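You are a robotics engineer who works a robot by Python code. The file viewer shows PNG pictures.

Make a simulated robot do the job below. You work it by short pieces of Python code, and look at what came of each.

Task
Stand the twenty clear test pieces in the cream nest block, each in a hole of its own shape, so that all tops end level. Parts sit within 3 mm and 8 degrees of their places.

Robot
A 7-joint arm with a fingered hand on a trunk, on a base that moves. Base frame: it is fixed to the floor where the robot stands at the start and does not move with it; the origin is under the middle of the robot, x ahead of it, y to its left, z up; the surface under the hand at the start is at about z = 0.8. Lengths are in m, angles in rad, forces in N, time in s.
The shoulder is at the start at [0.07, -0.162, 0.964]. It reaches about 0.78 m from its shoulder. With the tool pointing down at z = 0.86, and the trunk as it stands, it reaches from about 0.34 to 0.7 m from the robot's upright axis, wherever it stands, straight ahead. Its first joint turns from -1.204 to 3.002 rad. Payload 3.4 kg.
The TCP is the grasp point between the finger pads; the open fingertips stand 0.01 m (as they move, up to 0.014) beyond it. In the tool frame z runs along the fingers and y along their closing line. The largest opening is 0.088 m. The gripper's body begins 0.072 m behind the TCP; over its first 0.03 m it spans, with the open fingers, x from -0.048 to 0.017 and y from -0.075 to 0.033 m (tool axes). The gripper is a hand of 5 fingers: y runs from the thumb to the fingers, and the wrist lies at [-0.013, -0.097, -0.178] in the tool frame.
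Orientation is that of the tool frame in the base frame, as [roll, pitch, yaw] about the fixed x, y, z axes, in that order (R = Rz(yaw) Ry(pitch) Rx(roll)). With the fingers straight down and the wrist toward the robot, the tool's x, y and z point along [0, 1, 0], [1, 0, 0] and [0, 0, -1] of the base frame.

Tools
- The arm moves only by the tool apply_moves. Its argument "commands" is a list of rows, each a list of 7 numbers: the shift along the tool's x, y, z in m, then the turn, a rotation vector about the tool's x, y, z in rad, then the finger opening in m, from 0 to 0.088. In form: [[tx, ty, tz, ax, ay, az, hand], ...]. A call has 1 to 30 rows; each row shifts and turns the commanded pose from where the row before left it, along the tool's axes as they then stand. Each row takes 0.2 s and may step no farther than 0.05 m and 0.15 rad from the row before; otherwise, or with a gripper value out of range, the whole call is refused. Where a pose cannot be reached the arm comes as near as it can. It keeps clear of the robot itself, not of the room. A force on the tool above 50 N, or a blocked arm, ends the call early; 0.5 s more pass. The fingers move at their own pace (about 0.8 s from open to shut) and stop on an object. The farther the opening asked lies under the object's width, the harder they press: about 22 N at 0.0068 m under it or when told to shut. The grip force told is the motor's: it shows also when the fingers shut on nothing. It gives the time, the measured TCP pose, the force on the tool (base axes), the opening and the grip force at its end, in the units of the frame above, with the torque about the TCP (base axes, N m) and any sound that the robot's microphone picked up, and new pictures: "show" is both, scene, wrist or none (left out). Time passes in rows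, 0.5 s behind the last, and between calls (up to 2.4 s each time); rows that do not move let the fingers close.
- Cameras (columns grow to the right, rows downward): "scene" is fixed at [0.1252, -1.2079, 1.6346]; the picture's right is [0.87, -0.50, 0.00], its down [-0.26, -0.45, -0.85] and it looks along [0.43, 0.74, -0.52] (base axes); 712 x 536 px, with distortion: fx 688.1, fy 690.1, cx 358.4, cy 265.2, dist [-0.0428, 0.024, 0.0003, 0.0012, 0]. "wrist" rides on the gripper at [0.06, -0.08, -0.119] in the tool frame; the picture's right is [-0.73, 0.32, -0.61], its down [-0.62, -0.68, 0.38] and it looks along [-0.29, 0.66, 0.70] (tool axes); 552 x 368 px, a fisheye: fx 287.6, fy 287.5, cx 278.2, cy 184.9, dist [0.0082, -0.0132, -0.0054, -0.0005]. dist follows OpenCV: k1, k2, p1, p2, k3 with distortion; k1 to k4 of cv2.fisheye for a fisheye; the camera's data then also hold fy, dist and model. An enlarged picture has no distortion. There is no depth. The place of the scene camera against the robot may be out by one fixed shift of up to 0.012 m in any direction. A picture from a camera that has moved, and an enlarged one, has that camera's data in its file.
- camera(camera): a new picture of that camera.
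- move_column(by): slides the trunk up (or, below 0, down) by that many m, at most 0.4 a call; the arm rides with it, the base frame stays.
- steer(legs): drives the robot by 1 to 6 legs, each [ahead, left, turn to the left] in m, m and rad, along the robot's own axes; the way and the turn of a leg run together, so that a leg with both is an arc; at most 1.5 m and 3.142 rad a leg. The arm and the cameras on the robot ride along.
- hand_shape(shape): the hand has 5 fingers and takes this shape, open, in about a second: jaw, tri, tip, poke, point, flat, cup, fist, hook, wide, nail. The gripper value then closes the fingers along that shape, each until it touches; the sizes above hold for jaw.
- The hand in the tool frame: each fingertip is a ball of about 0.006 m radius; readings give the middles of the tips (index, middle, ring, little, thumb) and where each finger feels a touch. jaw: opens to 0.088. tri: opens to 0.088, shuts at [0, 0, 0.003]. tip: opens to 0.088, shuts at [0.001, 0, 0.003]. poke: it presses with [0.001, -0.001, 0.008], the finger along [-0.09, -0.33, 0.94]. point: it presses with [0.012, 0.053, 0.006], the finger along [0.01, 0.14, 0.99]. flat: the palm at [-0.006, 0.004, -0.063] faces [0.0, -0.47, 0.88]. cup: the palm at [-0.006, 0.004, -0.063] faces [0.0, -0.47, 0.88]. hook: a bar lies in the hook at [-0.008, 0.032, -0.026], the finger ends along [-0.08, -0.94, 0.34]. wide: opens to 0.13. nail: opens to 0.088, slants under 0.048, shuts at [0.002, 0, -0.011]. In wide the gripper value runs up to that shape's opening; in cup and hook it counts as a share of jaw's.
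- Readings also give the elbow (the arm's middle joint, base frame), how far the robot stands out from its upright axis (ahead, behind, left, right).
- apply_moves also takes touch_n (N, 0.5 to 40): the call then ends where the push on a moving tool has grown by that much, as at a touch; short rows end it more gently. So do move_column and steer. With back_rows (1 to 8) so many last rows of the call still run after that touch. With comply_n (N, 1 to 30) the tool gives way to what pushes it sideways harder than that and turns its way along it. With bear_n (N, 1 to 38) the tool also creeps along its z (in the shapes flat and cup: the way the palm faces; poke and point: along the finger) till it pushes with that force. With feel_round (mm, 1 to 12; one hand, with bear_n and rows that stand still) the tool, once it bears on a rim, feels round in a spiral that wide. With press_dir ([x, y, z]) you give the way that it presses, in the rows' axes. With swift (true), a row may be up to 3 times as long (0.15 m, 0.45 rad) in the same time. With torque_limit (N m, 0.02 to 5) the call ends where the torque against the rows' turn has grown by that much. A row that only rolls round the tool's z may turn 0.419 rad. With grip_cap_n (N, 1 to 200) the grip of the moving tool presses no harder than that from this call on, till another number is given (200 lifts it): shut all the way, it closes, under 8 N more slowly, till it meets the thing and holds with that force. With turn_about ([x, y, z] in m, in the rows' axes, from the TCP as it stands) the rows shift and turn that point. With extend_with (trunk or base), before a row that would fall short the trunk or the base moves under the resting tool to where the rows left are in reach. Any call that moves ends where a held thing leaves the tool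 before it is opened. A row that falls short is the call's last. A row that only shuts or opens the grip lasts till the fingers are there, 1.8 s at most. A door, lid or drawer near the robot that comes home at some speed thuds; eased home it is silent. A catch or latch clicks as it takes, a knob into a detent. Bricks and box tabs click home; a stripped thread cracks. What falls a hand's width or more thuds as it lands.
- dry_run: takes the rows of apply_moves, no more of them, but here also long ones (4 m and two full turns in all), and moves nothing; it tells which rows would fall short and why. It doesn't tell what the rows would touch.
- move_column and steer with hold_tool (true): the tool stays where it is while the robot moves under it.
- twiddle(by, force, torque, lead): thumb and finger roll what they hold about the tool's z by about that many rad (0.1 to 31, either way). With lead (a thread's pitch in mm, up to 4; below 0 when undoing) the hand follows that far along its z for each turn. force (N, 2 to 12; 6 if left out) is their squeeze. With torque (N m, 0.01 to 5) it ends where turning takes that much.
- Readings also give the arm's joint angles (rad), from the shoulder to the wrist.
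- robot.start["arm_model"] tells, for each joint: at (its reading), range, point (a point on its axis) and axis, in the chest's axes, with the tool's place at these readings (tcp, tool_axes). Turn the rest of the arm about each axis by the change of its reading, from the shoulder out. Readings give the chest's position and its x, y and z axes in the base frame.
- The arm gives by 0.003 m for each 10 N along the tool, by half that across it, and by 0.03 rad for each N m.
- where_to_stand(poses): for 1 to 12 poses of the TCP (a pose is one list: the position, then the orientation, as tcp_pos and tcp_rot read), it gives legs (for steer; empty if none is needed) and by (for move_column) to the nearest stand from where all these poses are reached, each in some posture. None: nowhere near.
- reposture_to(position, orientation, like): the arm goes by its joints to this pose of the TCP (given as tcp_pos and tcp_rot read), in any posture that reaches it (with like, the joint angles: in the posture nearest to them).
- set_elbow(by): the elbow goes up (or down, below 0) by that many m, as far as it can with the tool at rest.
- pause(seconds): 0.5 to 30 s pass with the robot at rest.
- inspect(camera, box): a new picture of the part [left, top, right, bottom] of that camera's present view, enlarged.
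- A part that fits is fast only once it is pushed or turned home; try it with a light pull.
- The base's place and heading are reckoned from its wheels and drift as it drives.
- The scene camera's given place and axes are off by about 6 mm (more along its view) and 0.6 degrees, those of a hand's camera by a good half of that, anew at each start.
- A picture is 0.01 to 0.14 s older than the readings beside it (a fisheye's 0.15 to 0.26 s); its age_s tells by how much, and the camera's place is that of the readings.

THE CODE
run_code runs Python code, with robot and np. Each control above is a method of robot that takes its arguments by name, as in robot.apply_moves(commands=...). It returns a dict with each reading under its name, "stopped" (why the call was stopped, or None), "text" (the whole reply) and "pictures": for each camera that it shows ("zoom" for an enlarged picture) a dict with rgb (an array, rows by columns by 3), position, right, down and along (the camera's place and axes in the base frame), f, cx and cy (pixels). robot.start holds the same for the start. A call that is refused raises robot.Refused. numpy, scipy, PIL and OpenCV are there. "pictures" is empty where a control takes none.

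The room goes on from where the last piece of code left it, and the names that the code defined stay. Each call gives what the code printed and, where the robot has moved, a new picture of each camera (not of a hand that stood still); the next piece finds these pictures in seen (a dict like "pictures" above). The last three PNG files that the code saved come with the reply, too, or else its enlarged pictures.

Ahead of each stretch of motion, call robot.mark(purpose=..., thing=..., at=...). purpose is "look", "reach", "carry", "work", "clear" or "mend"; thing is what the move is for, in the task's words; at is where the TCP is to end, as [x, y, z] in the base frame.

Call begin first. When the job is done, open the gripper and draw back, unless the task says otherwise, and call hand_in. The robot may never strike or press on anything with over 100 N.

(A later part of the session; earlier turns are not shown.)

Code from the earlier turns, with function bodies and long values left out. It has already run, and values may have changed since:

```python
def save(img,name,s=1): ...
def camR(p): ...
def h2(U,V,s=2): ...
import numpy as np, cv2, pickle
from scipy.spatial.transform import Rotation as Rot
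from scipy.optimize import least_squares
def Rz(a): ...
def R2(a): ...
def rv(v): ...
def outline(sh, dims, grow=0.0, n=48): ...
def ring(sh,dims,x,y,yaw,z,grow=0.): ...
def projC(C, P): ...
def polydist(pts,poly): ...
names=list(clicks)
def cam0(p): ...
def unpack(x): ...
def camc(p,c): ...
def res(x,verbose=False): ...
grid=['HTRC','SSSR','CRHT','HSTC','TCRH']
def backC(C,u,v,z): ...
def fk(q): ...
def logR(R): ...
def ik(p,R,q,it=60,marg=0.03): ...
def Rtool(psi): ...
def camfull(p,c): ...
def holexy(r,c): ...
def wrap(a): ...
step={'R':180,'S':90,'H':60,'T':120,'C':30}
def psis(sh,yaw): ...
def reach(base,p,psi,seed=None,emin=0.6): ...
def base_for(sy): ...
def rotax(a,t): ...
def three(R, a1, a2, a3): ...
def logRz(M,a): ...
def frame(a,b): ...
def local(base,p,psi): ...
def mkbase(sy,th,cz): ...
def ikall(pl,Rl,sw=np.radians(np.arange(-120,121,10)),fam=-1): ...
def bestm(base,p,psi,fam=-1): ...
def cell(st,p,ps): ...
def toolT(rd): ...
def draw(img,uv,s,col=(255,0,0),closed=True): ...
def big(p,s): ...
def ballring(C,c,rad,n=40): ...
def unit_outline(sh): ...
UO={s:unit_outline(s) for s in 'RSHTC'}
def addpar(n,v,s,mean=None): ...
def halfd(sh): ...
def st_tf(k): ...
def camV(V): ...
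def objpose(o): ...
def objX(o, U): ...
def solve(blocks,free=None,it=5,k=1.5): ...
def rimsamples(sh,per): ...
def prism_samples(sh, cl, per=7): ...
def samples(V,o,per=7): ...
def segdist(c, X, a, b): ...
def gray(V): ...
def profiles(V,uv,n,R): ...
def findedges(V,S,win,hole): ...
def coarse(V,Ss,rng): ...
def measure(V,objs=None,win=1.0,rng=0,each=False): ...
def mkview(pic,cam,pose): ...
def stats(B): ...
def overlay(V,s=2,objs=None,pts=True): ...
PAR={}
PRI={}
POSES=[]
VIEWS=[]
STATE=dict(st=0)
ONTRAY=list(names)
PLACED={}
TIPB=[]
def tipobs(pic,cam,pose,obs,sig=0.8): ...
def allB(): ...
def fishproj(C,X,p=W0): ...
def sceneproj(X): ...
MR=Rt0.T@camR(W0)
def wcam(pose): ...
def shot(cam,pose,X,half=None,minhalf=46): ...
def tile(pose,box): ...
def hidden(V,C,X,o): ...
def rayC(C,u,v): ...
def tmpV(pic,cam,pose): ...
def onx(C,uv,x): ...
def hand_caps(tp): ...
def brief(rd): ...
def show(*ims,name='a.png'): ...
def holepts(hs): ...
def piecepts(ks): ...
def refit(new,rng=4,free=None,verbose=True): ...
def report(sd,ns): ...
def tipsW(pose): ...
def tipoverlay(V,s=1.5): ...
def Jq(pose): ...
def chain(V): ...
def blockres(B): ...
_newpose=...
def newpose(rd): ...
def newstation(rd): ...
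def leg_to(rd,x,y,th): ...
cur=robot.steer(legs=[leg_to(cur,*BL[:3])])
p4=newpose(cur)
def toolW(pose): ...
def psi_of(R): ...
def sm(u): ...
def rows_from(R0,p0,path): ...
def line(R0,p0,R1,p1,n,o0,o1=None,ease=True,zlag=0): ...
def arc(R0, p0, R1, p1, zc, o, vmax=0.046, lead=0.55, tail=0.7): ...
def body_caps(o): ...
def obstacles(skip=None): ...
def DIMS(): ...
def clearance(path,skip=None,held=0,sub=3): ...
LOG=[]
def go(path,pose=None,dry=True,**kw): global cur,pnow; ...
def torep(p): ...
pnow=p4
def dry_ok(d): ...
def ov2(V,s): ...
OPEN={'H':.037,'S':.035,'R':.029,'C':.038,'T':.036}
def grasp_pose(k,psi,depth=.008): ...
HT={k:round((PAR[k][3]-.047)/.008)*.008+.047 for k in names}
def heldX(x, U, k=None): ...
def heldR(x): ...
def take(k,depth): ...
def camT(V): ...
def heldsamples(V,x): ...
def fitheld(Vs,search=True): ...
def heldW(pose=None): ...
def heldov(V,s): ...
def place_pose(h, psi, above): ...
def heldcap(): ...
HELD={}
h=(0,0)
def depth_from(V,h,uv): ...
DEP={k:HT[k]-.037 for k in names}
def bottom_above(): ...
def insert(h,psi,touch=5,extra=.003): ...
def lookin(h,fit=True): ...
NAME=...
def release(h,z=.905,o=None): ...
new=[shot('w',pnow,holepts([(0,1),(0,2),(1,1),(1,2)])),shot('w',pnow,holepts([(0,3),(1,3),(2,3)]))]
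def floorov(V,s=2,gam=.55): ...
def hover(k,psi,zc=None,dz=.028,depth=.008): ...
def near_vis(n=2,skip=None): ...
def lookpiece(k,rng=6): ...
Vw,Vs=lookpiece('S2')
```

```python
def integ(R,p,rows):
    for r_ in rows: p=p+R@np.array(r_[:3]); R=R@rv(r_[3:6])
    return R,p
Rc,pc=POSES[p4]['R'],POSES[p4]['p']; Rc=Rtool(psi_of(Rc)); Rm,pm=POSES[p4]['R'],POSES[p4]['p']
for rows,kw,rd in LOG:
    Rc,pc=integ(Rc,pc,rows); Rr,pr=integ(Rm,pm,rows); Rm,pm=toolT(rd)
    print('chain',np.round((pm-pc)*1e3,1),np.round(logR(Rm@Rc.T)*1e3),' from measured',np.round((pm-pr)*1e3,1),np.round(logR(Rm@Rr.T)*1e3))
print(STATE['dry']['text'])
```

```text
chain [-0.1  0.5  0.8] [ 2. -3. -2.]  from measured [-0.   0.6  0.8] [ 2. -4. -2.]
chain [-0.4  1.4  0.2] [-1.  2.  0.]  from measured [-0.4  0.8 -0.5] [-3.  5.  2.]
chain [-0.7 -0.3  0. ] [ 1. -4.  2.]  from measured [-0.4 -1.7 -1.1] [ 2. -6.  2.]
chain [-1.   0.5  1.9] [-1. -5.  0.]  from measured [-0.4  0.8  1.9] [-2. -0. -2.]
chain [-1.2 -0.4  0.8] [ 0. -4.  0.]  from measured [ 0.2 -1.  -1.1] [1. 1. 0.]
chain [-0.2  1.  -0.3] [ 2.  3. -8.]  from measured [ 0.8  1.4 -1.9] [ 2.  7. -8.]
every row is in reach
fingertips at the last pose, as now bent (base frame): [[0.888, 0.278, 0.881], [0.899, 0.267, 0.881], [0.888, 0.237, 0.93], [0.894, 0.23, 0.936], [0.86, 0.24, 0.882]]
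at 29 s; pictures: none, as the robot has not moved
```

```python
CMD=[Rc,pc]
g2=r'''
def go(path,absolute=False,dry=True,**kw):
    global cur,pnow
    P=POSES[pnow]; A,b=chain(dict(pose=pnow,st=P['st'])); dR=P['R'].T@CMD[0]; dp=CMD[1]-P['p']; w=logR(dR); cp=[]
    for i,(R,p,o) in enumerate(path):
        f=1-sm((i+1)/len(path)) if absolute else 1.; cp.append((A.T@R@rv(w*f),A.T@(p-b)+dp*f,o))
    rows=rows_from(CMD[0],CMD[1],cp); a=np.array(rows)
    for r_ in rows:
        if np.abs(r_[:6]).max()<1e-7: r_[:6]=[0.]*6
    assert np.linalg.norm(a[:,:3],axis=1).max()<=.05 and np.linalg.norm(a[:,3:6],axis=1).max()<=.15 and len(rows)<=30,(a,)
    if dry:
        d=robot.dry_run(commands=rows); STATE['dry']=d
        if not dry_ok(d): print('DRY RUN:',d['text']); raise RuntimeError('dry run')
    cur=robot.apply_moves(commands=rows,**kw); pnow=newpose(cur); LOG.append((rows,kw,POSES[pnow]['rd']))
    if cur['stopped']: CMD[:]=[cp[-1][0],POSES[pnow]['p'].copy()]
    else: CMD[:]=cp[-1][:2]
    R,p=toolW(pnow); print('t %.1f n %d stop %s | err mm %s mrad %s | F %s open %.4f grip %.1f q %s z %.3f elb %.2f'%(cur['clock'],len(rows),cur['stopped'],np.round((p-path[-1][1])*1e3,1),np.round(logR(R@path[-1][0].T)*1e3),cur['contact_force'],cur['opening'],cur['grasp_force'],np.round(cur['joint angles'],2),cur['chest position'][2],cur['elbow'][2]))
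    return cur
def drive(x,y,th):
    global cur,pnow
    P=POSES[pnow]; dR=P['R'].T@CMD[0]; dp=P['R'].T@(CMD[1]-P['p'])
    cur=robot.steer(legs=[leg_to(cur,x,y,th)]); newstation(cur); pnow=newpose(cur); P=POSES[pnow]; CMD[:]=[P['R']@dR,P['p']+P['R']@dp]
    print('drive',cur['stopped'],cur['robot x, y, heading'],cur['tcp_pos'],cur['opening'],cur['clock'])
def hover(k,psi,zc=None,dz=.028,depth=.008):
    R0,p0=toolW(pnow); R1,pg=grasp_pose(k,psi,depth); p1=pg+[0,0,dz]
    zc=zc or max(p0[2],.915); path=arc(R0,p0,R1,p1,zc,OPEN[k[0]])
    c1=clearance(path); c2=clearance(line(R1,p1,R1,pg,3,OPEN[k[0]]),skip=k); print('clearance path',c1,'grasp',c2)
    assert c1[0]>.007 and c2[0]>.003
    robot.mark(purpose="reach",thing=NAME[k[0]],at=torep(pg)); go(path,absolute=True); STATE['psi']=psi-PAR[k][2] if k[0]!='C' else psi; STATE['depth']=depth
def grasp(k,cap=10):
    psi=STATE['psi']+(PAR[k][2] if k[0]!='C' else 0); R1,pg=grasp_pose(k,psi,STATE['depth']); R0,p0=toolW(pnow); o=OPEN[k[0]]
    assert np.linalg.norm((pg-p0)[:2])<.005
    go(line(R0,p0,R1,pg,4,o,zlag=1)+[(R1,pg,o),(R1,pg,0.)],grip_cap_n=cap); print('tips',[cur['fingertips'][i] for i in (0,1,4)],cur.get('touch'))
    take(k,STATE['depth']); POSES[pnow]['standing'].pop(k,None); POSES[pnow]['pieces'].remove(k)
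    V=shot('w',pnow,np.vstack(heldW()+[tipsW(pnow)[[0,1,4]]])); fitheld([V]); HELD['x0']=HELD['x'].copy(); return V
'''
open('g2.py','w').write(g2); exec(g2)
GOFF={'H':(.0003,.0004),'S':(.0002,.0004),'R':(.0002,.0004),'C':(.0003,.001),'T':(.0003,-.0006)}
Vg=grasp('S2'); show(heldov(Vg,1.3))
```

```text
Traceback (most recent call last):
  File "code36", line 41, in <module>
    Vg=grasp('S2'); show(heldov(Vg,1.3))
KeyError: 'depth'
at 29 s; pictures: none, as the robot has not moved
```

```python
STATE['depth']=.008
Vg=grasp('S2'); show(heldov(Vg,1.3))
```

```text
t 31.1 n 6 stop None | err mm [ 1.  -2.3  0.4] mrad [-5.  2.  1.] | F [-0.1, -0.6, -0.4] open 0.0198 grip 9.8 q [ 1.51  0.46 -1.63  0.77  1.57 -0.84  0.03] z 1.083 elb 1.06
tips [[0.0072, 0.0153, 0.0034], [-0.0071, 0.0147, 0.003], [0.0006, -0.0147, 0.002]] [[0.0068, 0.0109, 0.0032], [-0.0074, 0.011, 0.003], None, None, [0.0, -0.0097, 0.0026]]
held xy,top mm [ 1.5 -1.2 -6.9] tilt,yaw deg [-1.4 -0.4 -0.6] fit [(58, 0.05)]
at 31 s; pictures: scene, wrist, a.png
```

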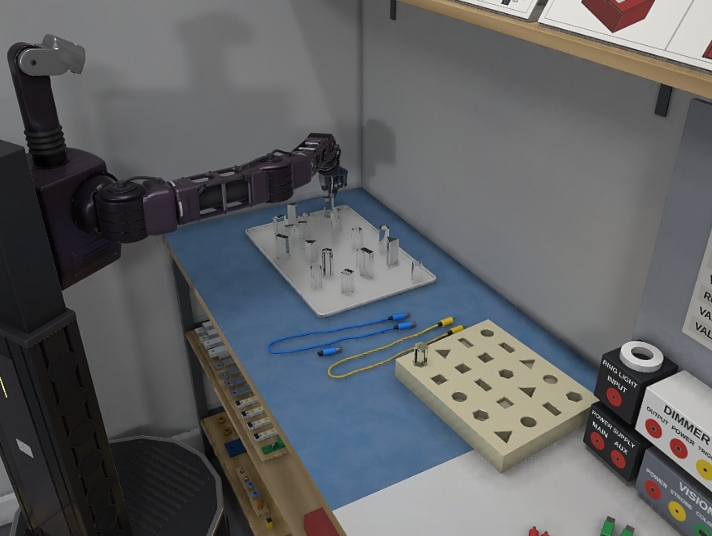

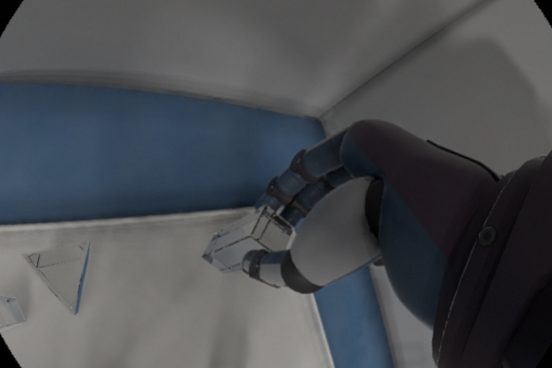

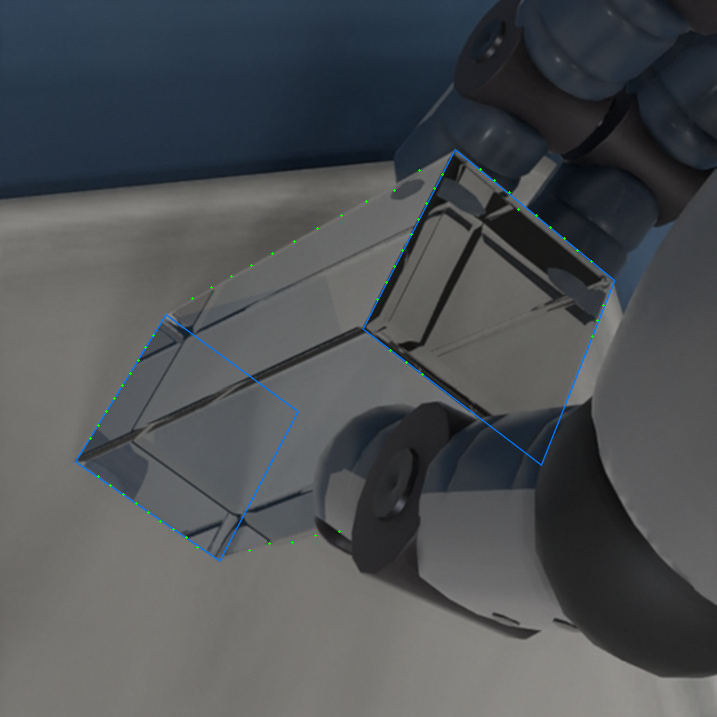

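```python
tf=r'''
def autotips(V,which=(0,1),sig=.4):
    C=camV(V); P=POSES[V['pose']]; R,p=toolW(V['pose']); T=tipsW(V['pose']); obs={}; msg=[]
    for i in which:
        ring_=projC(C,ballring(C,T[i],.006,72)); c=ring_.mean(0); n=ring_-c; rad=np.linalg.norm(n,axis=1); n/=rad[:,None]; sc=rad.mean()/6
        d=projC(C,T[i]+R@np.array([0,-.0006,.0006]))[0]-projC(C,T[i])[0]; d/=np.linalg.norm(d); ok=(n@d)>.1
        Hh,Ww=V['pic']['rgb'].shape[:2]; ok&=(ring_[:,0]>12)&(ring_[:,1]>12)&(ring_[:,0]<Ww-12)&(ring_[:,1]<Hh-12)
        if ok.sum()<20: continue
        sh=np.zeros(2)
        for win in (1.6,.7):
            s,M,D=profiles(V,ring_[ok]+sh,n[ok],np.ceil(win*sc)); j=M.argmax(1); off=s[j]; g=M.max(1)>2
            if g.sum()<12: break
            x=least_squares(lambda x:(n[ok][g]@x[:2]-.12*sc-off[g])/(.15*sc),np.zeros(2),loss='cauchy'); sh=sh+x.x; inl=(np.abs(x.fun)<1.5).sum()
        else:
            msg.append((i,np.round(sh/sc,1).tolist(),int(inl)))
            if inl>=22 and np.linalg.norm(sh/sc)<1.8: obs[i]=projC(C,T[i])[0]+sh
    if obs: tipobs(V['pic'],V['cam'],V['pose'],obs,sig)
    return msg
'''
open('tf.py','w').write(tf); exec(tf)
print(autotips(Vw),autotips(Vs,sig=.5))
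sd=solve(allB(),it=3); report(sd,('cw','cs','dq','z0','blk'))
print([np.round(blockres(b)[0]*b['s']/b['sc'],1).tolist() for b in TIPB])
HELD['x0']=np.array([0,.0006,-.0076,0,0,0]); fitheld([Vg]); HELD['x0']=HELD['x'].copy()
R0,p0=toolW(pnow); path=line(R0,p0,R0,np.r_[p0[:2],.955],4,0.); print(clearance(path,held=.055))
h=(1,2); R1,p1_=place_pose(h,np.radians(3),.012)
robot.mark(purpose="carry",thing=NAME['S'],at=torep(p1_-[0,0,.038]))
go(path)
BM=(0.168,-0.031,np.radians(28))
drive(*BM)
POSES[pnow]['extra']=heldcap()
new=[shot('w',pnow,piecepts([j])) for j in near_vis(3)]; sd=refit(new,rng=10); report(sd,('st2',))
show(overlay(new[0],.8),overlay(new[1],.8))
```

```text
[(0, [1.6, -1.0], 32), (1, [1.1, -0.8], 26)] [(0, [0.3, -1.1], 20), (1, [-0.5, 0.2], 20)]
cw [ 0.0034  0.0014 -0.0001 -0.0031 -0.0028  0.0008] [0.0004 0.0003 0.0004 0.0016 0.002  0.0029]
cs [-0.0134  0.0034  0.0061  0.0087 -0.0015 -0.0048] [0.0021 0.0013 0.0012 0.0002 0.0002 0.0021]
dq [ 0.0017 -0.0005 -0.0005  0.0006  0.0033 -0.0013  0.0007] [0.0013 0.0019 0.0016 0.0018 0.002  0.0009 0.0026]
z0 [0.8059] [0.0009]
blk [ 0.7945 -0.5137  0.052   0.8419  0.0549] [0.0009 0.0013 0.0022 0.0009 0.0001]
[[-0.7, -0.2], [-0.4, -0.5], [1.0, 0.2], [1.3, 0.4], [-0.1, -0.7], [0.6, -0.7], [0.5, 0.9], [0.2, 0.9], [0.1, -0.1], [-0.1, -0.1], [0.1, 0.0], [0.1, -0.3], [0.8, -0.5], [-1.1, 0.7]]
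held xy,top mm [ 1.5 -1.3 -6.9] tilt,yaw deg [-1.4 -0.4 -0.6] fit [(58, 0.05)]
(0.0601, 'H1')
t 32.4 n 4 stop None | err mm [-1.9  0.5  0.3] mrad [ 2. -1.  6.] | F [0.5, 0.9, -0.8] open 0.0178 grip 10.0 q [ 1.66  0.46 -1.57  0.78  1.57 -1.02  0.03] z 1.083 elb 1.11
drive None [0.1671, -0.0315, 0.49] [0.8728, 0.1396, 0.9553] 0.0174 34.0
shifts [(array([ 1.2, -0.2]), np.float64(6.6)), (array([ 1.6, -0.3]), np.float64(6.9)), (array([ 1.9, -0.3]), np.float64(5.8))]
[(155, 0.061), (84, 0.061), (58, 0.106)]
st2 [-0.0009  0.0005 -0.0001 -0.0007  0.0007  0.0019] [0.0015 0.0022 0.0008 0.0015 0.0012 0.0025]
at 34 s; pictures: scene, wrist, a.png
```

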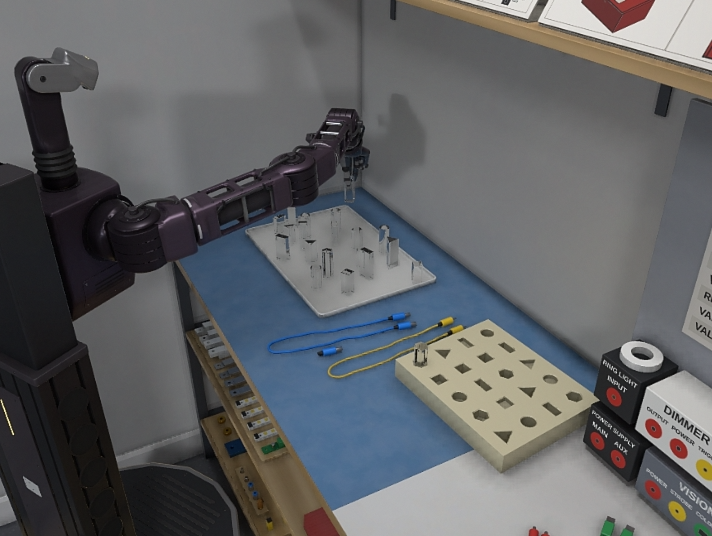

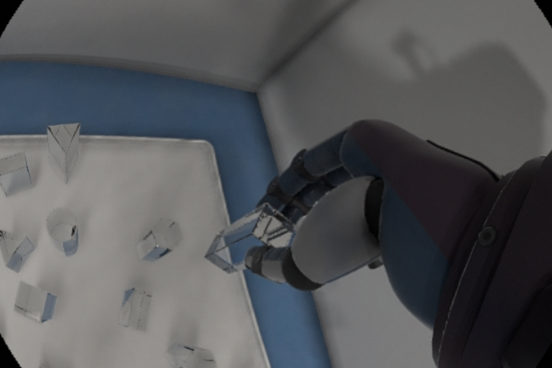

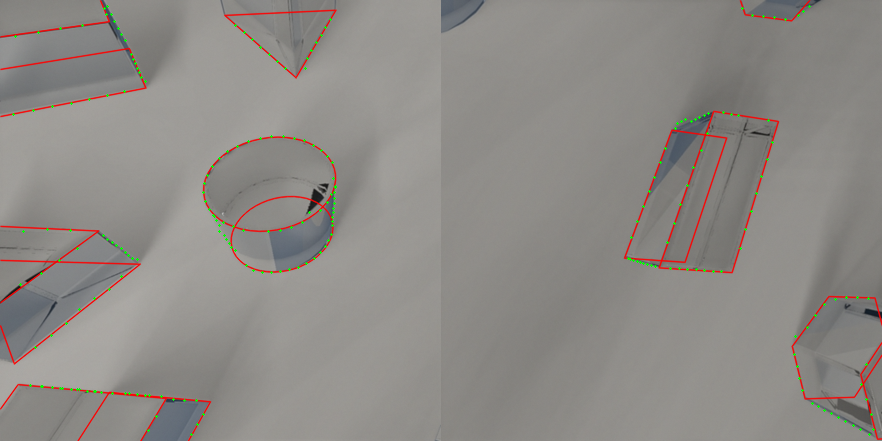

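```python
done=set()
for V in VIEWS:
    if V['cam']=='w' and V['pose'] not in done:
        done.add(V['pose']); P=POSES[V['pose']]; print(V['pose'],np.round(P['R'].T@(V['pic']['position']-P['p'])*1e3,1),np.round(logR(MR.T@P['R'].T@V['R0'])*1e3,1),P['tips'][0],P['tips'][1],P['tips'][4])
save(np.zeros((8,8,3)),'a.png')
```

```text
0 [  61.   -80.  -117.7] [-0. -0. -0.] [0.0044, 0.0489, 0.001] [-0.0092, 0.0496, 0.0035] [0.0003, -0.0504, 0.0013]
1 [  60.9  -80.  -117.7] [ 0.6 -0.3  0.9] [0.0059, 0.0491, 0.0013] [-0.0069, 0.0499, 0.0024] [0.0003, -0.0504, 0.0013]
2 [  62.   -77.7 -118.9] [ 1.5 -2.3  2.5] [0.0059, 0.0491, 0.0013] [-0.0069, 0.0499, 0.0024] [0.0003, -0.0504, 0.0013]
3 [  60.1  -79.5 -118.3] [ 3.8 -2.4  3. ] [0.0059, 0.0491, 0.0013] [-0.0069, 0.0499, 0.0024] [0.0003, -0.0504, 0.0013]
4 [  60.7  -78.5 -119.4] [ 0.3 -3.3  4.3] [0.0059, 0.0491, 0.0013] [-0.0069, 0.0499, 0.0024] [0.0003, -0.0504, 0.0013]
5 [  61.   -80.1 -118.1] [-0.5 -1.9  2.7] [0.0079, 0.0237, 0.0027] [-0.0071, 0.0238, 0.003] [-0.0002, -0.0247, 0.0031]
6 [  60.3  -80.4 -117.5] [0.5 1.6 1.9] [0.0069, 0.0159, 0.0027] [-0.0071, 0.0166, 0.0024] [0.0, -0.0144, 0.0025]
7 [  60.6  -80.  -119.2] [-0.3 -3.2  1.3] [0.0076, 0.0156, 0.0031] [-0.007, 0.0161, 0.0031] [0.0, -0.0144, 0.0025]
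8 [  59.2  -78.9 -119.1] [ 0.7 -0.4  5. ] [0.0076, 0.0156, 0.0031] [-0.0076, 0.0156, 0.0031] [0.0, -0.0144, 0.0025]
9 [  63.   -82.1 -117.8] [-1.3 -1.5  3.2] [0.008, 0.0226, 0.0032] [-0.0079, 0.0236, 0.0032] [0.0001, -0.0241, 0.0014]
10 [  60.2  -79.1 -118.9] [ 0.7 -3.   0.4] [0.008, 0.0226, 0.0032] [-0.0079, 0.0236, 0.0032] [0.0001, -0.0241, 0.0014]
11 [  60.3  -79.7 -118.2] [ 0.8 -2.6  2.6] [0.0072, 0.0153, 0.0034] [-0.0071, 0.0147, 0.003] [0.0006, -0.0147, 0.002]
13 [  60.1  -77.4 -118.4] [-0.1 -0.9  1.7] [0.0073, 0.0139, 0.0032] [-0.0068, 0.0137, 0.0031] [0.0004, -0.0148, 0.0019]
at 34 s; pictures: a.png
```

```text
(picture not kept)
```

```python
rr=robot.camera(camera='wrist'); print(rr.keys(), rr['pictures']['wrist']['position'], [V['pic']['position'] for V in VIEWS[-3:]], seen['wrist']['position'])
pv={}
for V in VIEWS:
    if V['cam']=='w' and 'pos0' not in V['pic']: V['pic']['pos0']=np.array(V['pic']['position']); 
    if V['cam']=='w': pv.setdefault(V['pose'],V)
Mt=np.mean([POSES[i]['R'].T@(V['pic']['pos0']-POSES[i]['p']) for i,V in pv.items()],0)
MR=Rot.from_matrix([POSES[i]['R'].T@camR(V['pic']) for i,V in pv.items()]).mean().as_matrix(); print(Mt)
for i,P in enumerate(POSES):
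    P['Rr'],P['pr']=toolT(P['rd'])
    if i in pv: P['Rc']=camR(pv[i]['pic'])@MR.T; P['pc']=pv[i]['pic']['pos0']-P['Rc']@Mt
for b in TIPB: P=POSES[b['V']['pose']]; b.setdefault('Ut',(b['U']-P['p'])@P['R'])
def setfuse(a):
    for P in POSES:
        if 'Rc' in P: P['R']=rv(a*logR(P['Rc']@P['Rr'].T))@P['Rr']; P['p']=P['pr']+a*(P['pc']-P['pr'])
    for V in VIEWS+[b['V'] for b in TIPB]:
        if V['cam']=='w': P=POSES[V['pose']]; V['R0']=P['R']@MR; V['pic']['position']=P['p']+P['R']@Mt
    for b in TIPB: P=POSES[b['V']['pose']]; b['U']=b['Ut']@P['R'].T+P['p']
for a in (0,.5,1):
    setfuse(a); solve(allB(),it=4)
    pn=np.array([PAR['pn%d'%i] for i in pv]); print(a,'pn rms',np.round(pn.std(0)*1e3,2),'cost',round(sum((((PAR[n]-PRI[n][0])/PRI[n][1])**2).sum() for n in PAR if n[:2] in ('pn','dq')),1),'tips',round(np.sqrt(np.mean([np.mean((blockres(b)[0]*b['s']/b['sc'])**2) for b in TIPB])),2),PAR['cw'],PAR['dq'])
```

```text
dict_keys(['stopped', 'text', 'taken', 'pictures']) [0.7752 0.1278 1.0735] [array([0.7752, 0.1278, 1.0735]), array([0.7752, 0.1278, 1.0735]), array([0.7752, 0.1278, 1.0735])] [0.7752 0.1278 1.0735]
[ 0.0607 -0.0795 -0.1184]
0 pn rms [0.49 0.47 0.62 0.68 0.4  0.82] cost 51.3 tips 0.6 [ 0.0031  0.002  -0.0003 -0.0017 -0.0039 -0.0005] [ 0.0025 -0.0017 -0.0011  0.0005  0.0042 -0.0016  0.0003]
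0.5 pn rms [0.49 0.38 0.51 0.58 0.27 0.49] cost 37.9 tips 0.57 [ 0.003   0.0019 -0.0002 -0.0025 -0.0035  0.0001] [ 0.002  -0.0011 -0.0007  0.0005  0.0036 -0.0015  0.0005]
1 pn rms [0.61 0.5  0.42 0.94 0.5  0.37] cost 47.5 tips 0.55 [ 0.0029  0.0018 -0.     -0.0032 -0.0031  0.0008] [ 0.0016 -0.0007 -0.0003  0.0004  0.0029 -0.0013  0.0008]
at 34 s; pictures: none, as the robot has not moved
```

```python
setfuse(.5); sd=solve(allB(),it=3)
n5=r'''
def newpose(rd):
    i=_newpose(rd); PRI['pn%d'%i]=(np.zeros(6),np.array([.0006]*3+[.0015]*3)); P=POSES[i]
    pic=robot.camera(camera='wrist')['pictures']['wrist']; P['Rr'],P['pr']=P['R'],P['p']; P['Rc']=camR(pic)@MR.T; P['pc']=pic['position']-P['Rc']@Mt
    P['R']=rv(.5*logR(P['Rc']@P['Rr'].T))@P['Rr']; P['p']=(P['pr']+P['pc'])/2; return i
def mkview(pic,cam,pose):
    P=POSES[pose]; V=dict(pic=pic,cam=cam,pose=pose,st=P['st'],R0=camR(pic),B=[])
    if cam=='w': V['R0']=P['R']@MR; pic['position']=P['p']+P['R']@Mt
    VIEWS.append(V); return V
def tipobs(pic,cam,pose,obs,sig=0.8):
    P=POSES[pose]; V=dict(pic=pic,cam=cam,pose=pose,st=P['st'],R0=P['R']@MR if cam=='w' else camR(pic))
    for i,uv in obs.items():
        X=P['R']@np.array(P['tips'][i])+P['p']; sc=pic['f']/np.linalg.norm(X-pic['position'])*1e-3
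        TIPB.append(dict(V=V,o='tip',U=np.array([X,X]),n=np.eye(2),m=np.array([uv,uv]),s=np.ones(2)*sig*sc,sc=np.ones(2)*sc))
def holes_vis(n=3,skip=None):
    C=wcam(pnow); out=[]; V=dict(cam='w',pose=pnow,st=STATE['st'])
    for h in POSES[pnow]['holes']:
        X=holepts([h]); uv=fishproj(C,X); c=uv.mean(0); hd=hidden(V,C,X,h).mean()
        if h!=skip and uv.min()>5 and uv[:,0].max()<547 and uv[:,1].max()<363 and hd<.5 and np.linalg.norm(c-[278,185])<240: out.append((np.linalg.norm(X.mean(0)-C[1])+hd*.1,h))
    return [h for d,h in sorted(out)[:n]]
def carry(h,psi,zc=None,above=.012):
    k=HELD['k']; R0,p0=toolW(pnow); R1,p1=place_pose(h,psi,above); L=HT[k]+HELD['x'][2]
    zc=zc or max(p0[2],.879+.018+L); path=arc(R0,p0,R1,p1,zc,0.,lead=.7,tail=.45); c=clearance(path,held=L); print('carry clearance',c,'psi',round(np.degrees(psi_of(R1)),1))
    assert c[0]>.006
    robot.mark(purpose="carry",thing=NAME[k[0]],at=torep(p1-[0,0,above+DEP[k]])); go(path,absolute=True); STATE['hole']=(h,psi)
def lookhole(rng=6):
    h,psi=STATE['hole']; Vw,Vs=lookin(h)
    new=[Vw]+[shot('w',pnow,holepts([j])) for j in holes_vis(3,h)]
    refit(new,rng=rng); fitheld([Vw,Vs]); R1,pa=place_pose(h,psi,.004); R0,p0=toolW(pnow); print('to do mm',np.round((pa-p0)*1e3,1),'deg',np.round(np.degrees(logR(R1@R0.T)),1),'pn',np.round(PAR['pn%d'%pnow]*1e3,1))
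    ims=[]
    for V in (Vw,Vs):
        im=heldov(V,1.1); O=UO[objpose(h)[0]]; draw(im,projC(camV(V),objX(h,np.c_[O,np.ones(len(O))])),1.1,(255,0,0)); ims.append(im)
    show(ims[0],ims[1][:,140:640]); return Vw,Vs
'''
open('n5.py','w').write(n5); exec(n5)
for i in range(len(POSES)): PRI['pn%d'%i]=(np.zeros(6),np.array([.0006]*3+[.0015]*3))
V=shot('w',pnow,np.vstack(heldW()+[tipsW(pnow)[[0,1,4]]])); HELD['x0']=np.array([.0005,.0002,-.0076,0,0,0]); fitheld([V]); HELD['x0']=HELD['x'].copy()
carry((1,2),np.radians(3)); Vw,Vs=lookhole()
```

```text
held xy,top mm [ 1.7  0.1 -7. ] tilt,yaw deg [-0.9 -1.8  0. ] fit [(59, 0.06)]
carry clearance (0.0147, 'T4') psi 3.0
t 38.5 n 20 stop None | err mm [ 0.  -0.5  2. ] mrad [ 3.  2. -3.] | F [0.4, -0.3, -0.1] open 0.0171 grip 10.3 q [ 1.52  1.56 -1.48  0.85  1.76 -1.01 -0.32] z 1.084 elb 1.08
shifts [(array([-1.5, -0.6]), np.float64(5.8)), (array([-0.9, -0.9]), np.float64(4.6)), (array([-1.1, -1.1]), np.float64(6.6)), (array([-1.1, -0.8]), np.float64(5.4))]
[(53, 0.047), (21, 0.022), (42, 0.019), (38, 0.028)]
held xy,top mm [ 2.  -0.1 -7.1] tilt,yaw deg [-0.9  0.1 -1.2] fit [(59, 0.05), (60, 0.2)]
to do mm [  1.    1.6 -11.6] deg [-1.9 -0.3  1.4] pn [-0.2 -0.5  0.3  0.3 -0.2  1. ]
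at 39 s; pictures: scene, wrist, a.png
```

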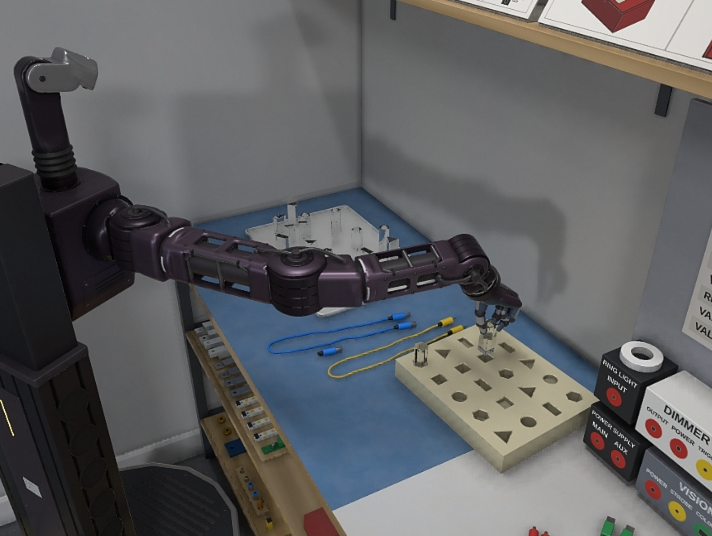

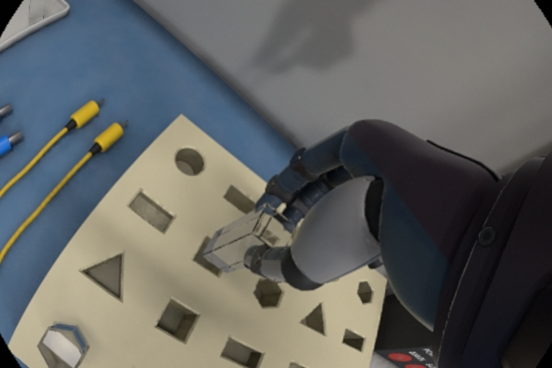

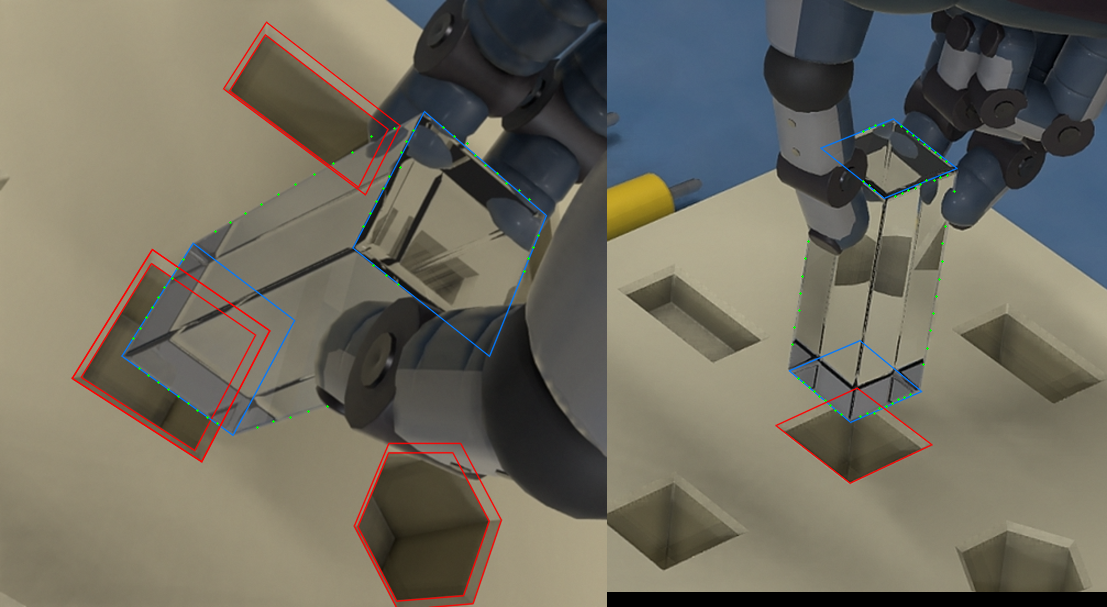

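```python
de=r'''
def floor_score(V,h):
    C=camV(V); sh,xy,yaw,z,_=objpose(h); u,tg,nr=rimsamples(sh,14); X=objX(h,np.c_[u,np.zeros(len(u))]); O=UO[sh]; rim=projC(C,objX(h,np.c_[O,np.zeros(len(O))])); rim2=projC(C,objX(h,np.c_[O,np.ones(len(O))]))
    out={}
    for d in (10,18,26,34):
        X[:,2]=z-d*1e-3; uv=projC(C,X); ok=np.array([min(cv2.pointPolygonTest(r_.astype(np.float32),(float(a),float(b)),True) for r_ in (rim,rim2))>4 for a,b in uv])
        ok&=~hidden(V,C,X,h)
        if ok.sum()<2: out[d]=None; continue
        t=projC(C,X+1e-4*np.c_[tg@R2(yaw).T,np.zeros(len(u))])-uv; t/=np.linalg.norm(t,axis=1)[:,None]
        s,M,D=profiles(V,uv[ok],np.c_[t[:,1],-t[:,0]][ok],3); out[d]=(int(ok.sum()),round(float(np.median(M.max(1))),1))
    return out
def depthview(hs,s=.75):
    ims=[]
    for h in hs:
        V=shot('w',pnow,holepts([h]),half=30); VIEWS.remove(V); print(h,grid[h[0]][h[1]],floor_score(V,h))
        im=(255*np.clip(big(V['pic'],s)/150.,0,1)**.8).astype(np.uint8); C=camV(V); O=UO[objpose(h)[0]]
        for d,col in ((.026,(255,0,0)),(.034,(0,0,255))):
            X=objX(h,np.c_[O,np.zeros(len(O))]); X[:,2]=PAR['blk'][3]-d
            for m in projC(C,X)[::(4 if len(O)>6 else 1)]: cv2.circle(im,tuple(int(round(v)) for v in (m+.5)*s-.5),2,col,-1)
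        ims.append(im)
    return ims
'''
open('de.py','w').write(de); exec(de)
ims=depthview([(0,3),(2,2),(3,2),(2,1)]); show(*ims,name='b.png')
insert(*STATE['hole'])
Vw,Vs=lookin((1,2)); show(heldov(Vw,.9),heldov(Vs,.9)[:,100:550])
```

```text
Traceback (most recent call last):
  File "code42", line 25, in <module>
    ims=depthview([(0,3),(2,2),(3,2),(2,1)]); show(*ims,name='b.png')
ValueError: The truth value of an array with more than one element is ambiguous. Use a.any() or a.all()
at 39 s; pictures: 107_zoom.png
```

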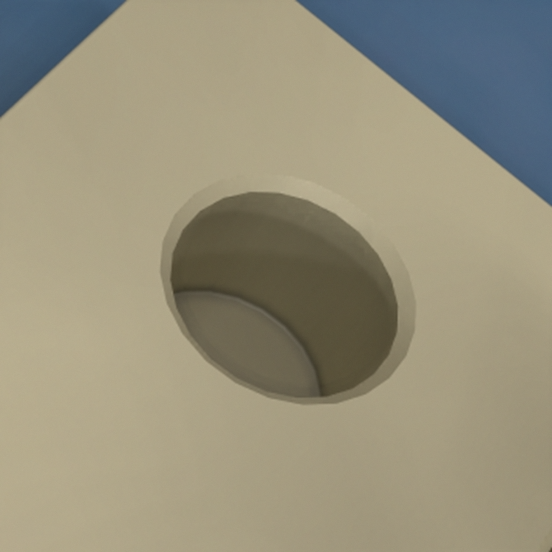

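```python
de=de.replace("VIEWS.remove(V)","VIEWS.pop()"); open('de.py','w').write(de); exec(de)
ims=depthview([(0,3),(2,2),(3,2),(2,1)],s=.65); show(*ims,name='b.png')
insert(*STATE['hole'])
Vw,Vs=lookin((1,2)); show(heldov(Vw,.9),heldov(Vs,.9)[:,100:550])
```

```text
(0, 3) C {10: (30, 0.4), 18: (26, 0.3), 26: (20, 9.0), 34: (14, 0.4)}
(2, 2) H {10: (24, 0.3), 18: (20, 0.3), 26: (17, 0.4), 34: (10, 6.5)}
(3, 2) T {10: (13, 0.4), 18: (9, 0.2), 26: (4, 8.4), 34: None}
(2, 1) R {10: (28, 0.3), 18: (25, 4.9), 26: (22, 0.6), 34: (20, 0.3)}
correction mm [  1.    1.6 -11.6] deg [-1.9 -0.3  1.4]
clearance (0.0714, 'H3')
t 41.2 n 9 stop stopped in row 9: the force on the tool changed by as much as was asked; the commanded pose now lies on the row's line, as far along as the tool got | err mm [0.4 0.9 3.2] mrad [ 1. -4.  2.] | F [-1.4, 0.4, 2.6] open 0.0173 grip 9.7 q [ 1.4   1.56 -1.56  0.86  1.89 -0.85 -0.38] z 1.083 elb 1.08
bottom mm -25.8 wanted -26.0
at 41 s; pictures: scene, wrist, b.png, a.png
```

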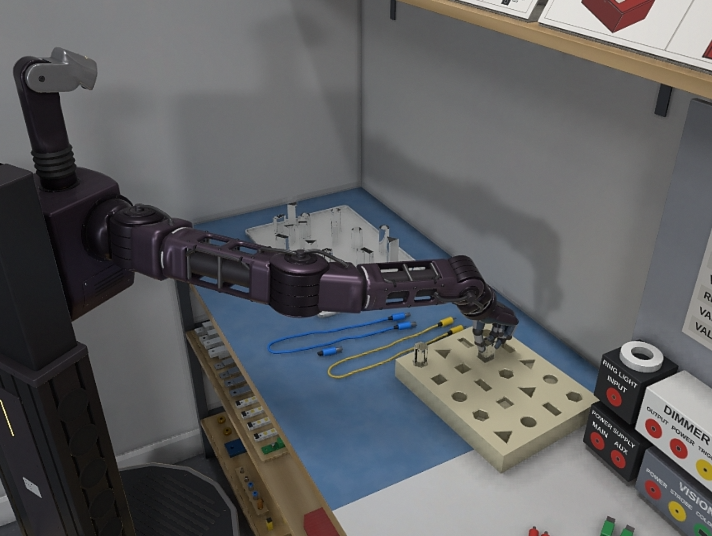

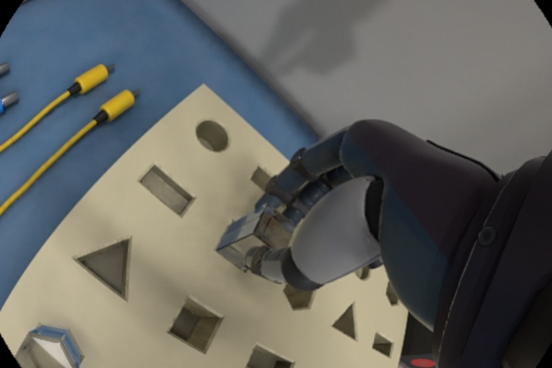

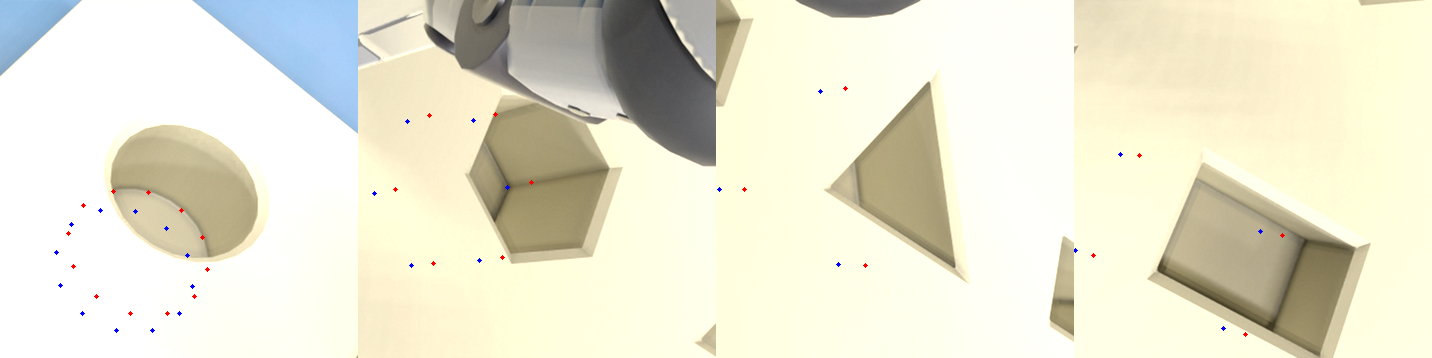

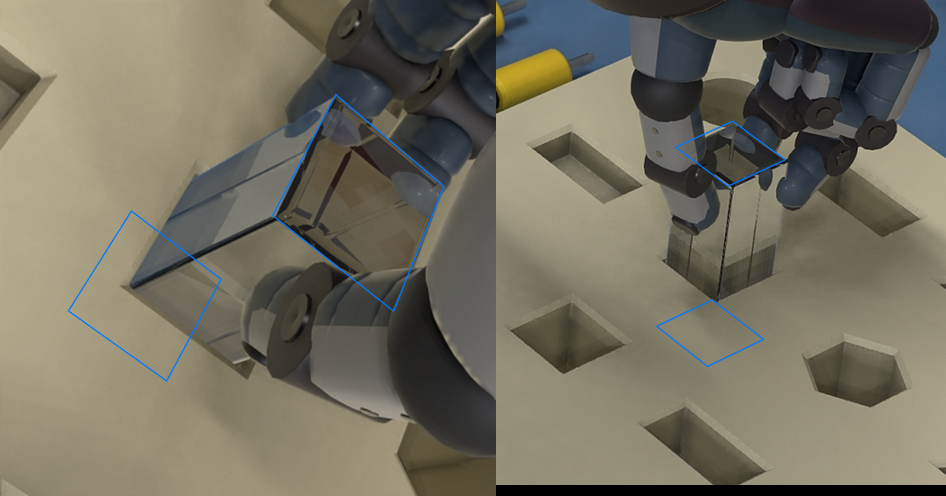

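```python
HOLE={'H3':(0,0),'S2':(1,2),'S1':(1,1),'S4':(1,0),'S3':(3,1),'R1':(0,2),'R3':(2,1),'T3':(0,1),'T2':(2,3),'T1':(3,2),'T4':(4,0),'C1':(0,3),'C2':(4,1),'C3':(3,3),'C4':(2,0),'H2':(3,0),'H4':(2,2),'H1':(4,3)}
ROPEN={'S':.030,'H':.032,'R':.024,'C':.033,'T':.031}
n6=r'''
def release(z=.9):
    k=HELD['k']; h=STATE['hole'][0]; R0,p0=toolW(pnow); o=ROPEN[k[0]]; p1=np.r_[p0[:2],z]
    path=[(R0,p0,o)]+line(R0,p0,R0,p1,2,o); c=clearance(path); print('release clearance',c); assert c[0]>.001
    robot.mark(purpose="clear",thing=NAME[k[0]],at=torep(p1)); PLACED[k]=h; HELD.clear(); go(path)
def lookpiece(k,rng=6):
    Vw=shot('w',pnow,np.vstack([piecepts([k]),tipsW(pnow)[[0,1,4]]])); Vs=shot('s',pnow,np.vstack([piecepts([k]),tipsW(pnow)]),minhalf=32)
    new=[Vw]+[shot('w',pnow,piecepts([j])) for j in near_vis(2,k)]
    print('tips',autotips(Vw)); sd=refit(new,rng=rng); R,p=toolW(pnow); print(k,'in tool mm',np.round(R.T@(np.r_[PAR[k][:2],PAR['z0'][0]+PAR[k][3]]-p)*1e3,1),'pn',np.round(PAR['pn%d'%pnow]*1e3,1))
    a=ov2(Vw,1.0); im=overlay(Vs,1.0,objs=[k]); C=camV(Vs)
    for tp in tipsW(pnow)[[0,1,4]]: draw(im,projC(C,ballring(C,tp,.006)),1,(255,255,0))
    show(a,im[:,150:560]); return Vw,Vs
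def nearpsi(k,want):
    if k[0]=='C': return np.radians(want)
    s=np.radians(step[k[0]]); a=PAR[k][2]+(np.pi if k[0]=='T' else 0); return a+np.round((np.radians(want)-a)/s)*s
def slim():
    for V in VIEWS[:-12]: V.pop('G',None)
'''
open('n6.py','w').write(n6); exec(n6)
release()
hover('S1',nearpsi('S1',63)); Vw,Vs=lookpiece('S1')
```

```text
release clearance (0.0735, 'H3')
t 43.6 n 3 stop None | err mm [-0.1 -0.4 -1.8] mrad [ 0.  1. -1.] | F [-0.1, -0.5, 0.1] open 0.0301 grip 0.0 q [ 1.46  1.57 -1.49  0.87  1.78 -0.94 -0.35] z 1.085 elb 1.08
clearance path (0.0142, 'S1') grasp (0.0071, 'C1')
t 48.6 n 19 stop None | err mm [ 1.  -1.6 -4.8] mrad [-3.  7. -7.] | F [-0.1, -0.2, -0.6] open 0.0338 grip 0.0 q [ 1.45  0.78 -1.46  1.59  1.35 -0.97  0.23] z 1.089 elb 1.06
tips [(0, [0.3, 0.1], 34), (1, [-0.4, -0.2], 32)]
shifts [(array([-1.2,  0.1]), np.float64(3.8)), (array([-1.4,  0.1]), np.float64(6.9)), (array([-1.4, -0.1]), np.float64(4.2))]
[(122, 0.113), (53, 0.045), (98, 0.063)]
S1 in tool mm [ 3.   0.7 14.9] pn [ 0.8 -0.1 -0.3  2.4  0.5  0.5]
at 49 s; pictures: scene, wrist, a.png
```

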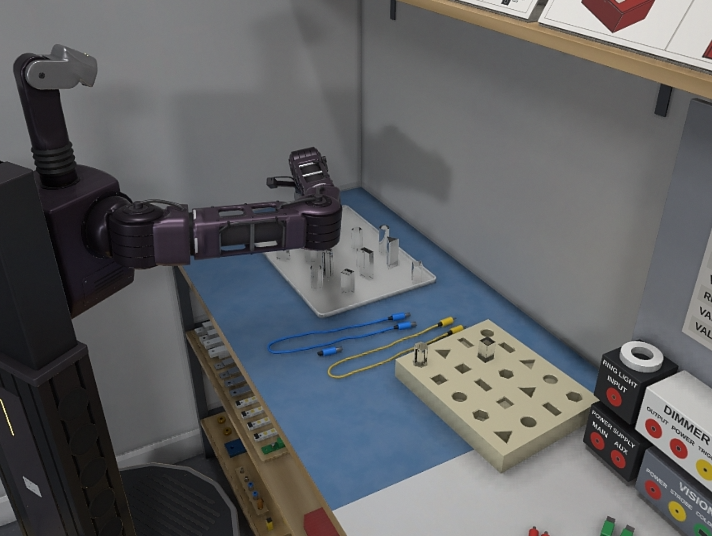

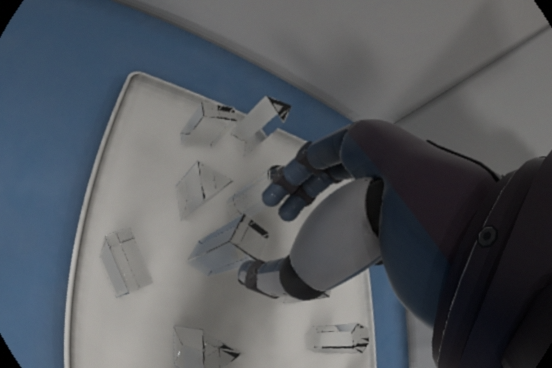

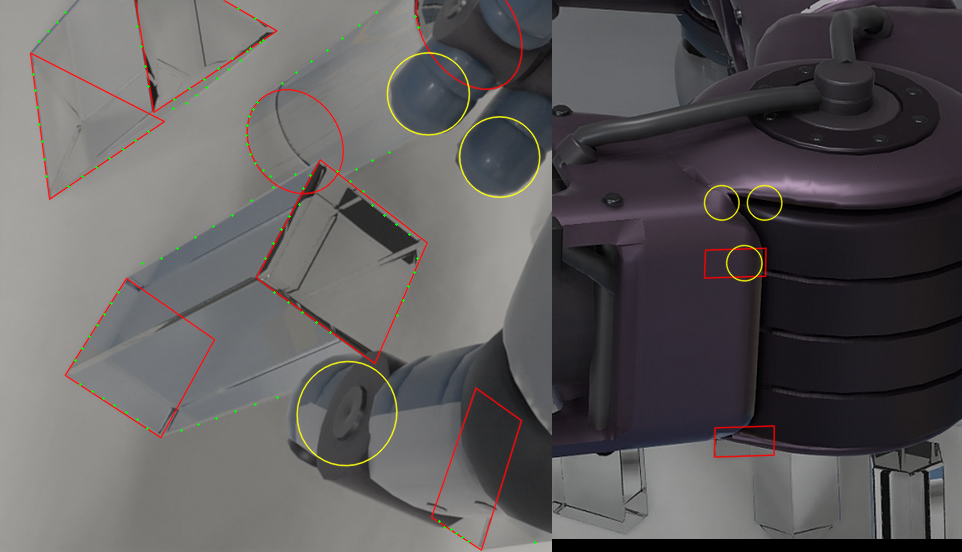

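```python
kf=r'''
def skew(v): return np.array([[0,-v[2],v[1]],[v[2],0,-v[0]],[-v[1],v[0],0]])
def kf_step(rows,pose,stopped=False,contact=False):
    R,p=integ(CMD[0],CMD[1],rows); F=np.eye(6); F[:3,3:]=-skew(p-CMD[1]); Pm=F@KFP[0]@F.T+np.diag([.0002**2]*3+[.0003**2]*3); P=POSES[pose]
    if stopped: p=np.r_[p[:2],P['p'][2]]; Pm[2,:]=0; Pm[:,2]=0; Pm[2,2]=.002**2
    Rm=np.diag([(.0015 if contact else .0008)**2]*3+[.0045**2]*3); K=Pm@np.linalg.inv(Pm+Rm); e=K@np.r_[P['p']-p,logR(P['R']@R.T)]
    KFP[0]=(np.eye(6)-K)@Pm; CMD[:]=[rv(e[3:])@R,p+e[:3]]; return e
def go(path,absolute=False,dry=True,**kw):
    global cur,pnow
    P=POSES[pnow]; A,b=chain(dict(pose=pnow,st=P['st'])); dR=P['R'].T@CMD[0]; dp=CMD[1]-P['p']; w=logR(dR); cp=[]
    n=PAR['pn%d'%pnow]
    for i,(R,p,o) in enumerate(path):
        f=1-sm((i+1)/len(path)) if absolute else 1.
        if absolute:
            Rs,ts=st_tf(P['st']); m=STATE.get('bias',np.zeros(3)); pa=Rs.T@(p-ts)-m; Ra=Rs.T@R
            Rr,pr=A.T@R@dR,A.T@(p-b)+dp; cp.append((rv(f*logR(Rr@Ra.T))@Ra,pa+f*(pr-pa),o))
        else: cp.append((A.T@R@dR,A.T@(p-b)+dp,o))
    rows=rows_from(CMD[0],CMD[1],cp); a=np.array(rows)
    for r_ in rows:
        if np.abs(r_[:6]).max()<1e-7: r_[:6]=[0.]*6
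    assert np.linalg.norm(a[:,:3],axis=1).max()<=.05 and np.linalg.norm(a[:,3:6],axis=1).max()<=.15 and len(rows)<=30,(a,)
    if dry:
        d=robot.dry_run(commands=rows); STATE['dry']=d
        if not dry_ok(d): print('DRY RUN:',d['text']); raise RuntimeError('dry run')
    cur=robot.apply_moves(commands=rows,**kw); pnow=newpose(cur); LOG.append((rows,kw,POSES[pnow]['rd']))
    kf_step(rows,pnow,bool(cur['stopped']),'touch_n' in kw)
    R,p=toolW(pnow); print('t %.1f n %d stop %s | err mm %s mrad %s | F %s open %.4f grip %.1f q %s z %.3f elb %.2f'%(cur['clock'],len(rows),(cur['stopped'] or '')[:60],np.round((p-path[-1][1])*1e3,1),np.round(logR(R@path[-1][0].T)*1e3),cur['contact_force'],cur['opening'],cur['grasp_force'],np.round(cur['joint angles'],2),cur['chest position'][2],cur['elbow'][2]))
    return cur
def setbias(p):
    # what the fit has added to the readings near this place, at this stand
    c=[(np.linalg.norm(P['p']-p),i) for i,P in enumerate(POSES) if P['st']==STATE['st'] and any(V['pose']==i and V['B'] for V in VIEWS)]
    w=np.array([1/(d+.05)**2 for d,i in c]); STATE['bias']=sum(wi*(PAR['pn%d'%i]+Jq(i)@PAR['dq'])[:3] for wi,(d,i) in zip(w,c))/w.sum()
def drive(x,y,th):
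    global cur,pnow
    h0=cur['robot x, y, heading'][2]; P=POSES[pnow]; dp=CMD[1]-P['p']
    cur=robot.steer(legs=[leg_to(cur,x,y,th)]); newstation(cur); pnow=newpose(cur); P=POSES[pnow]; H=Rz(cur['robot x, y, heading'][2]-h0); CMD[:]=[H@CMD[0],P['p']+H@dp]
    KFP[0]=KFP[0]+np.diag([.001**2]*3+[.001**2,.001**2,.002**2])
    print('drive',cur['stopped'],cur['robot x, y, heading'],cur['tcp_pos'],cur['opening'],cur['clock'])
def hover(k,psi,zc=None,dz=.03,depth=.008):
    R0,p0=toolW(pnow); R1,pg=grasp_pose(k,psi,depth); p1=pg+[0,0,dz]
    zc=zc or max(p0[2],.915); path=arc(R0,p0,R1,p1,zc,OPEN[k[0]])
    c1=clearance(path); c2=clearance(line(R1,p1,R1,pg,3,OPEN[k[0]]),skip=k); print('clearance path',c1,'grasp',c2)
    assert c1[0]>.007 and c2[0]>.003
    setbias(p1); robot.mark(purpose="reach",thing=NAME[k[0]],at=torep(pg)); go(path,absolute=True); STATE['psi']=psi-PAR[k][2] if k[0]!='C' else psi; STATE['depth']=depth
def carry(h,psi,zc=None,above=.012):
    k=HELD['k']; R0,p0=toolW(pnow); R1,p1=place_pose(h,psi,above); L=HT[k]+HELD['x'][2]
    zc=zc or max(p0[2],.879+.018+L); path=arc(R0,p0,R1,p1,zc,0.,lead=.7,tail=.45); c=clearance(path,held=L); print('carry clearance',c,'psi',round(np.degrees(psi_of(R1)),1))
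    assert c[0]>.005
    setbias(p1); robot.mark(purpose="carry",thing=NAME[k[0]],at=torep(p1-[0,0,above+DEP[k]])); go(path,absolute=True); STATE['hole']=(h,psi)
'''
open('kf.py','w').write(kf); exec(kf)
R,p=CMD
for rows,kw,rd in LOG[-2:][::-1]:
    for r_ in rows[::-1]: R=R@rv(r_[3:6]).T; p=p-R@np.array(r_[:3])
CMD[:]=[R,p]; KFP=[np.diag([.002**2]*3+[.006**2]*3)]
print(np.round(kf_step(LOG[-2][0],pnow-1)*1e3,1),np.round(kf_step(LOG[-1][0],pnow)*1e3,1))
Vg=grasp('S1'); slim()
carry(HOLE['S1'],np.radians(3)); Vw,Vs=lookhole()
```

```text
[-0.1 -0.4 -1.6  0.2  0.5 -0.6] [ 1.3 -0.1 -0.8 -1.1  1.2 -2.1]
t 51.1 n 6 stop  | err mm [ 0.2  0.4 -0.4] mrad [-5.  0. 10.] | F [0.2, 0.0, -0.3] open 0.0177 grip 10.0 q [ 1.41  0.78 -1.47  1.59  1.31 -0.93  0.23] z 1.089 elb 1.05
tips [[0.0071, 0.0154, 0.0032], [-0.0071, 0.0148, 0.0032], [0.0003, -0.0136, 0.0028]] [[0.0069, 0.0117, 0.0025], [-0.007, 0.0112, 0.0036], None, None, [0.0, -0.0103, 0.0021]]
held xy,top mm [ 0.1 -0.3 -7.5] tilt,yaw deg [-0.2 -0.3 -0.3] fit [(56, 0.06)]
carry clearance (-0.016, 'T2') psi 3.3
Traceback (most recent call last):
  File "code45", line 59, in <module>
    carry(HOLE['S1'],np.radians(3)); Vw,Vs=lookhole()
    ~~~~~^^^^^^^^^^^^^^^^^^^^^^^^^^
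AssertionError
at 51 s; pictures: scene, wrist, 132_zoom.png
```

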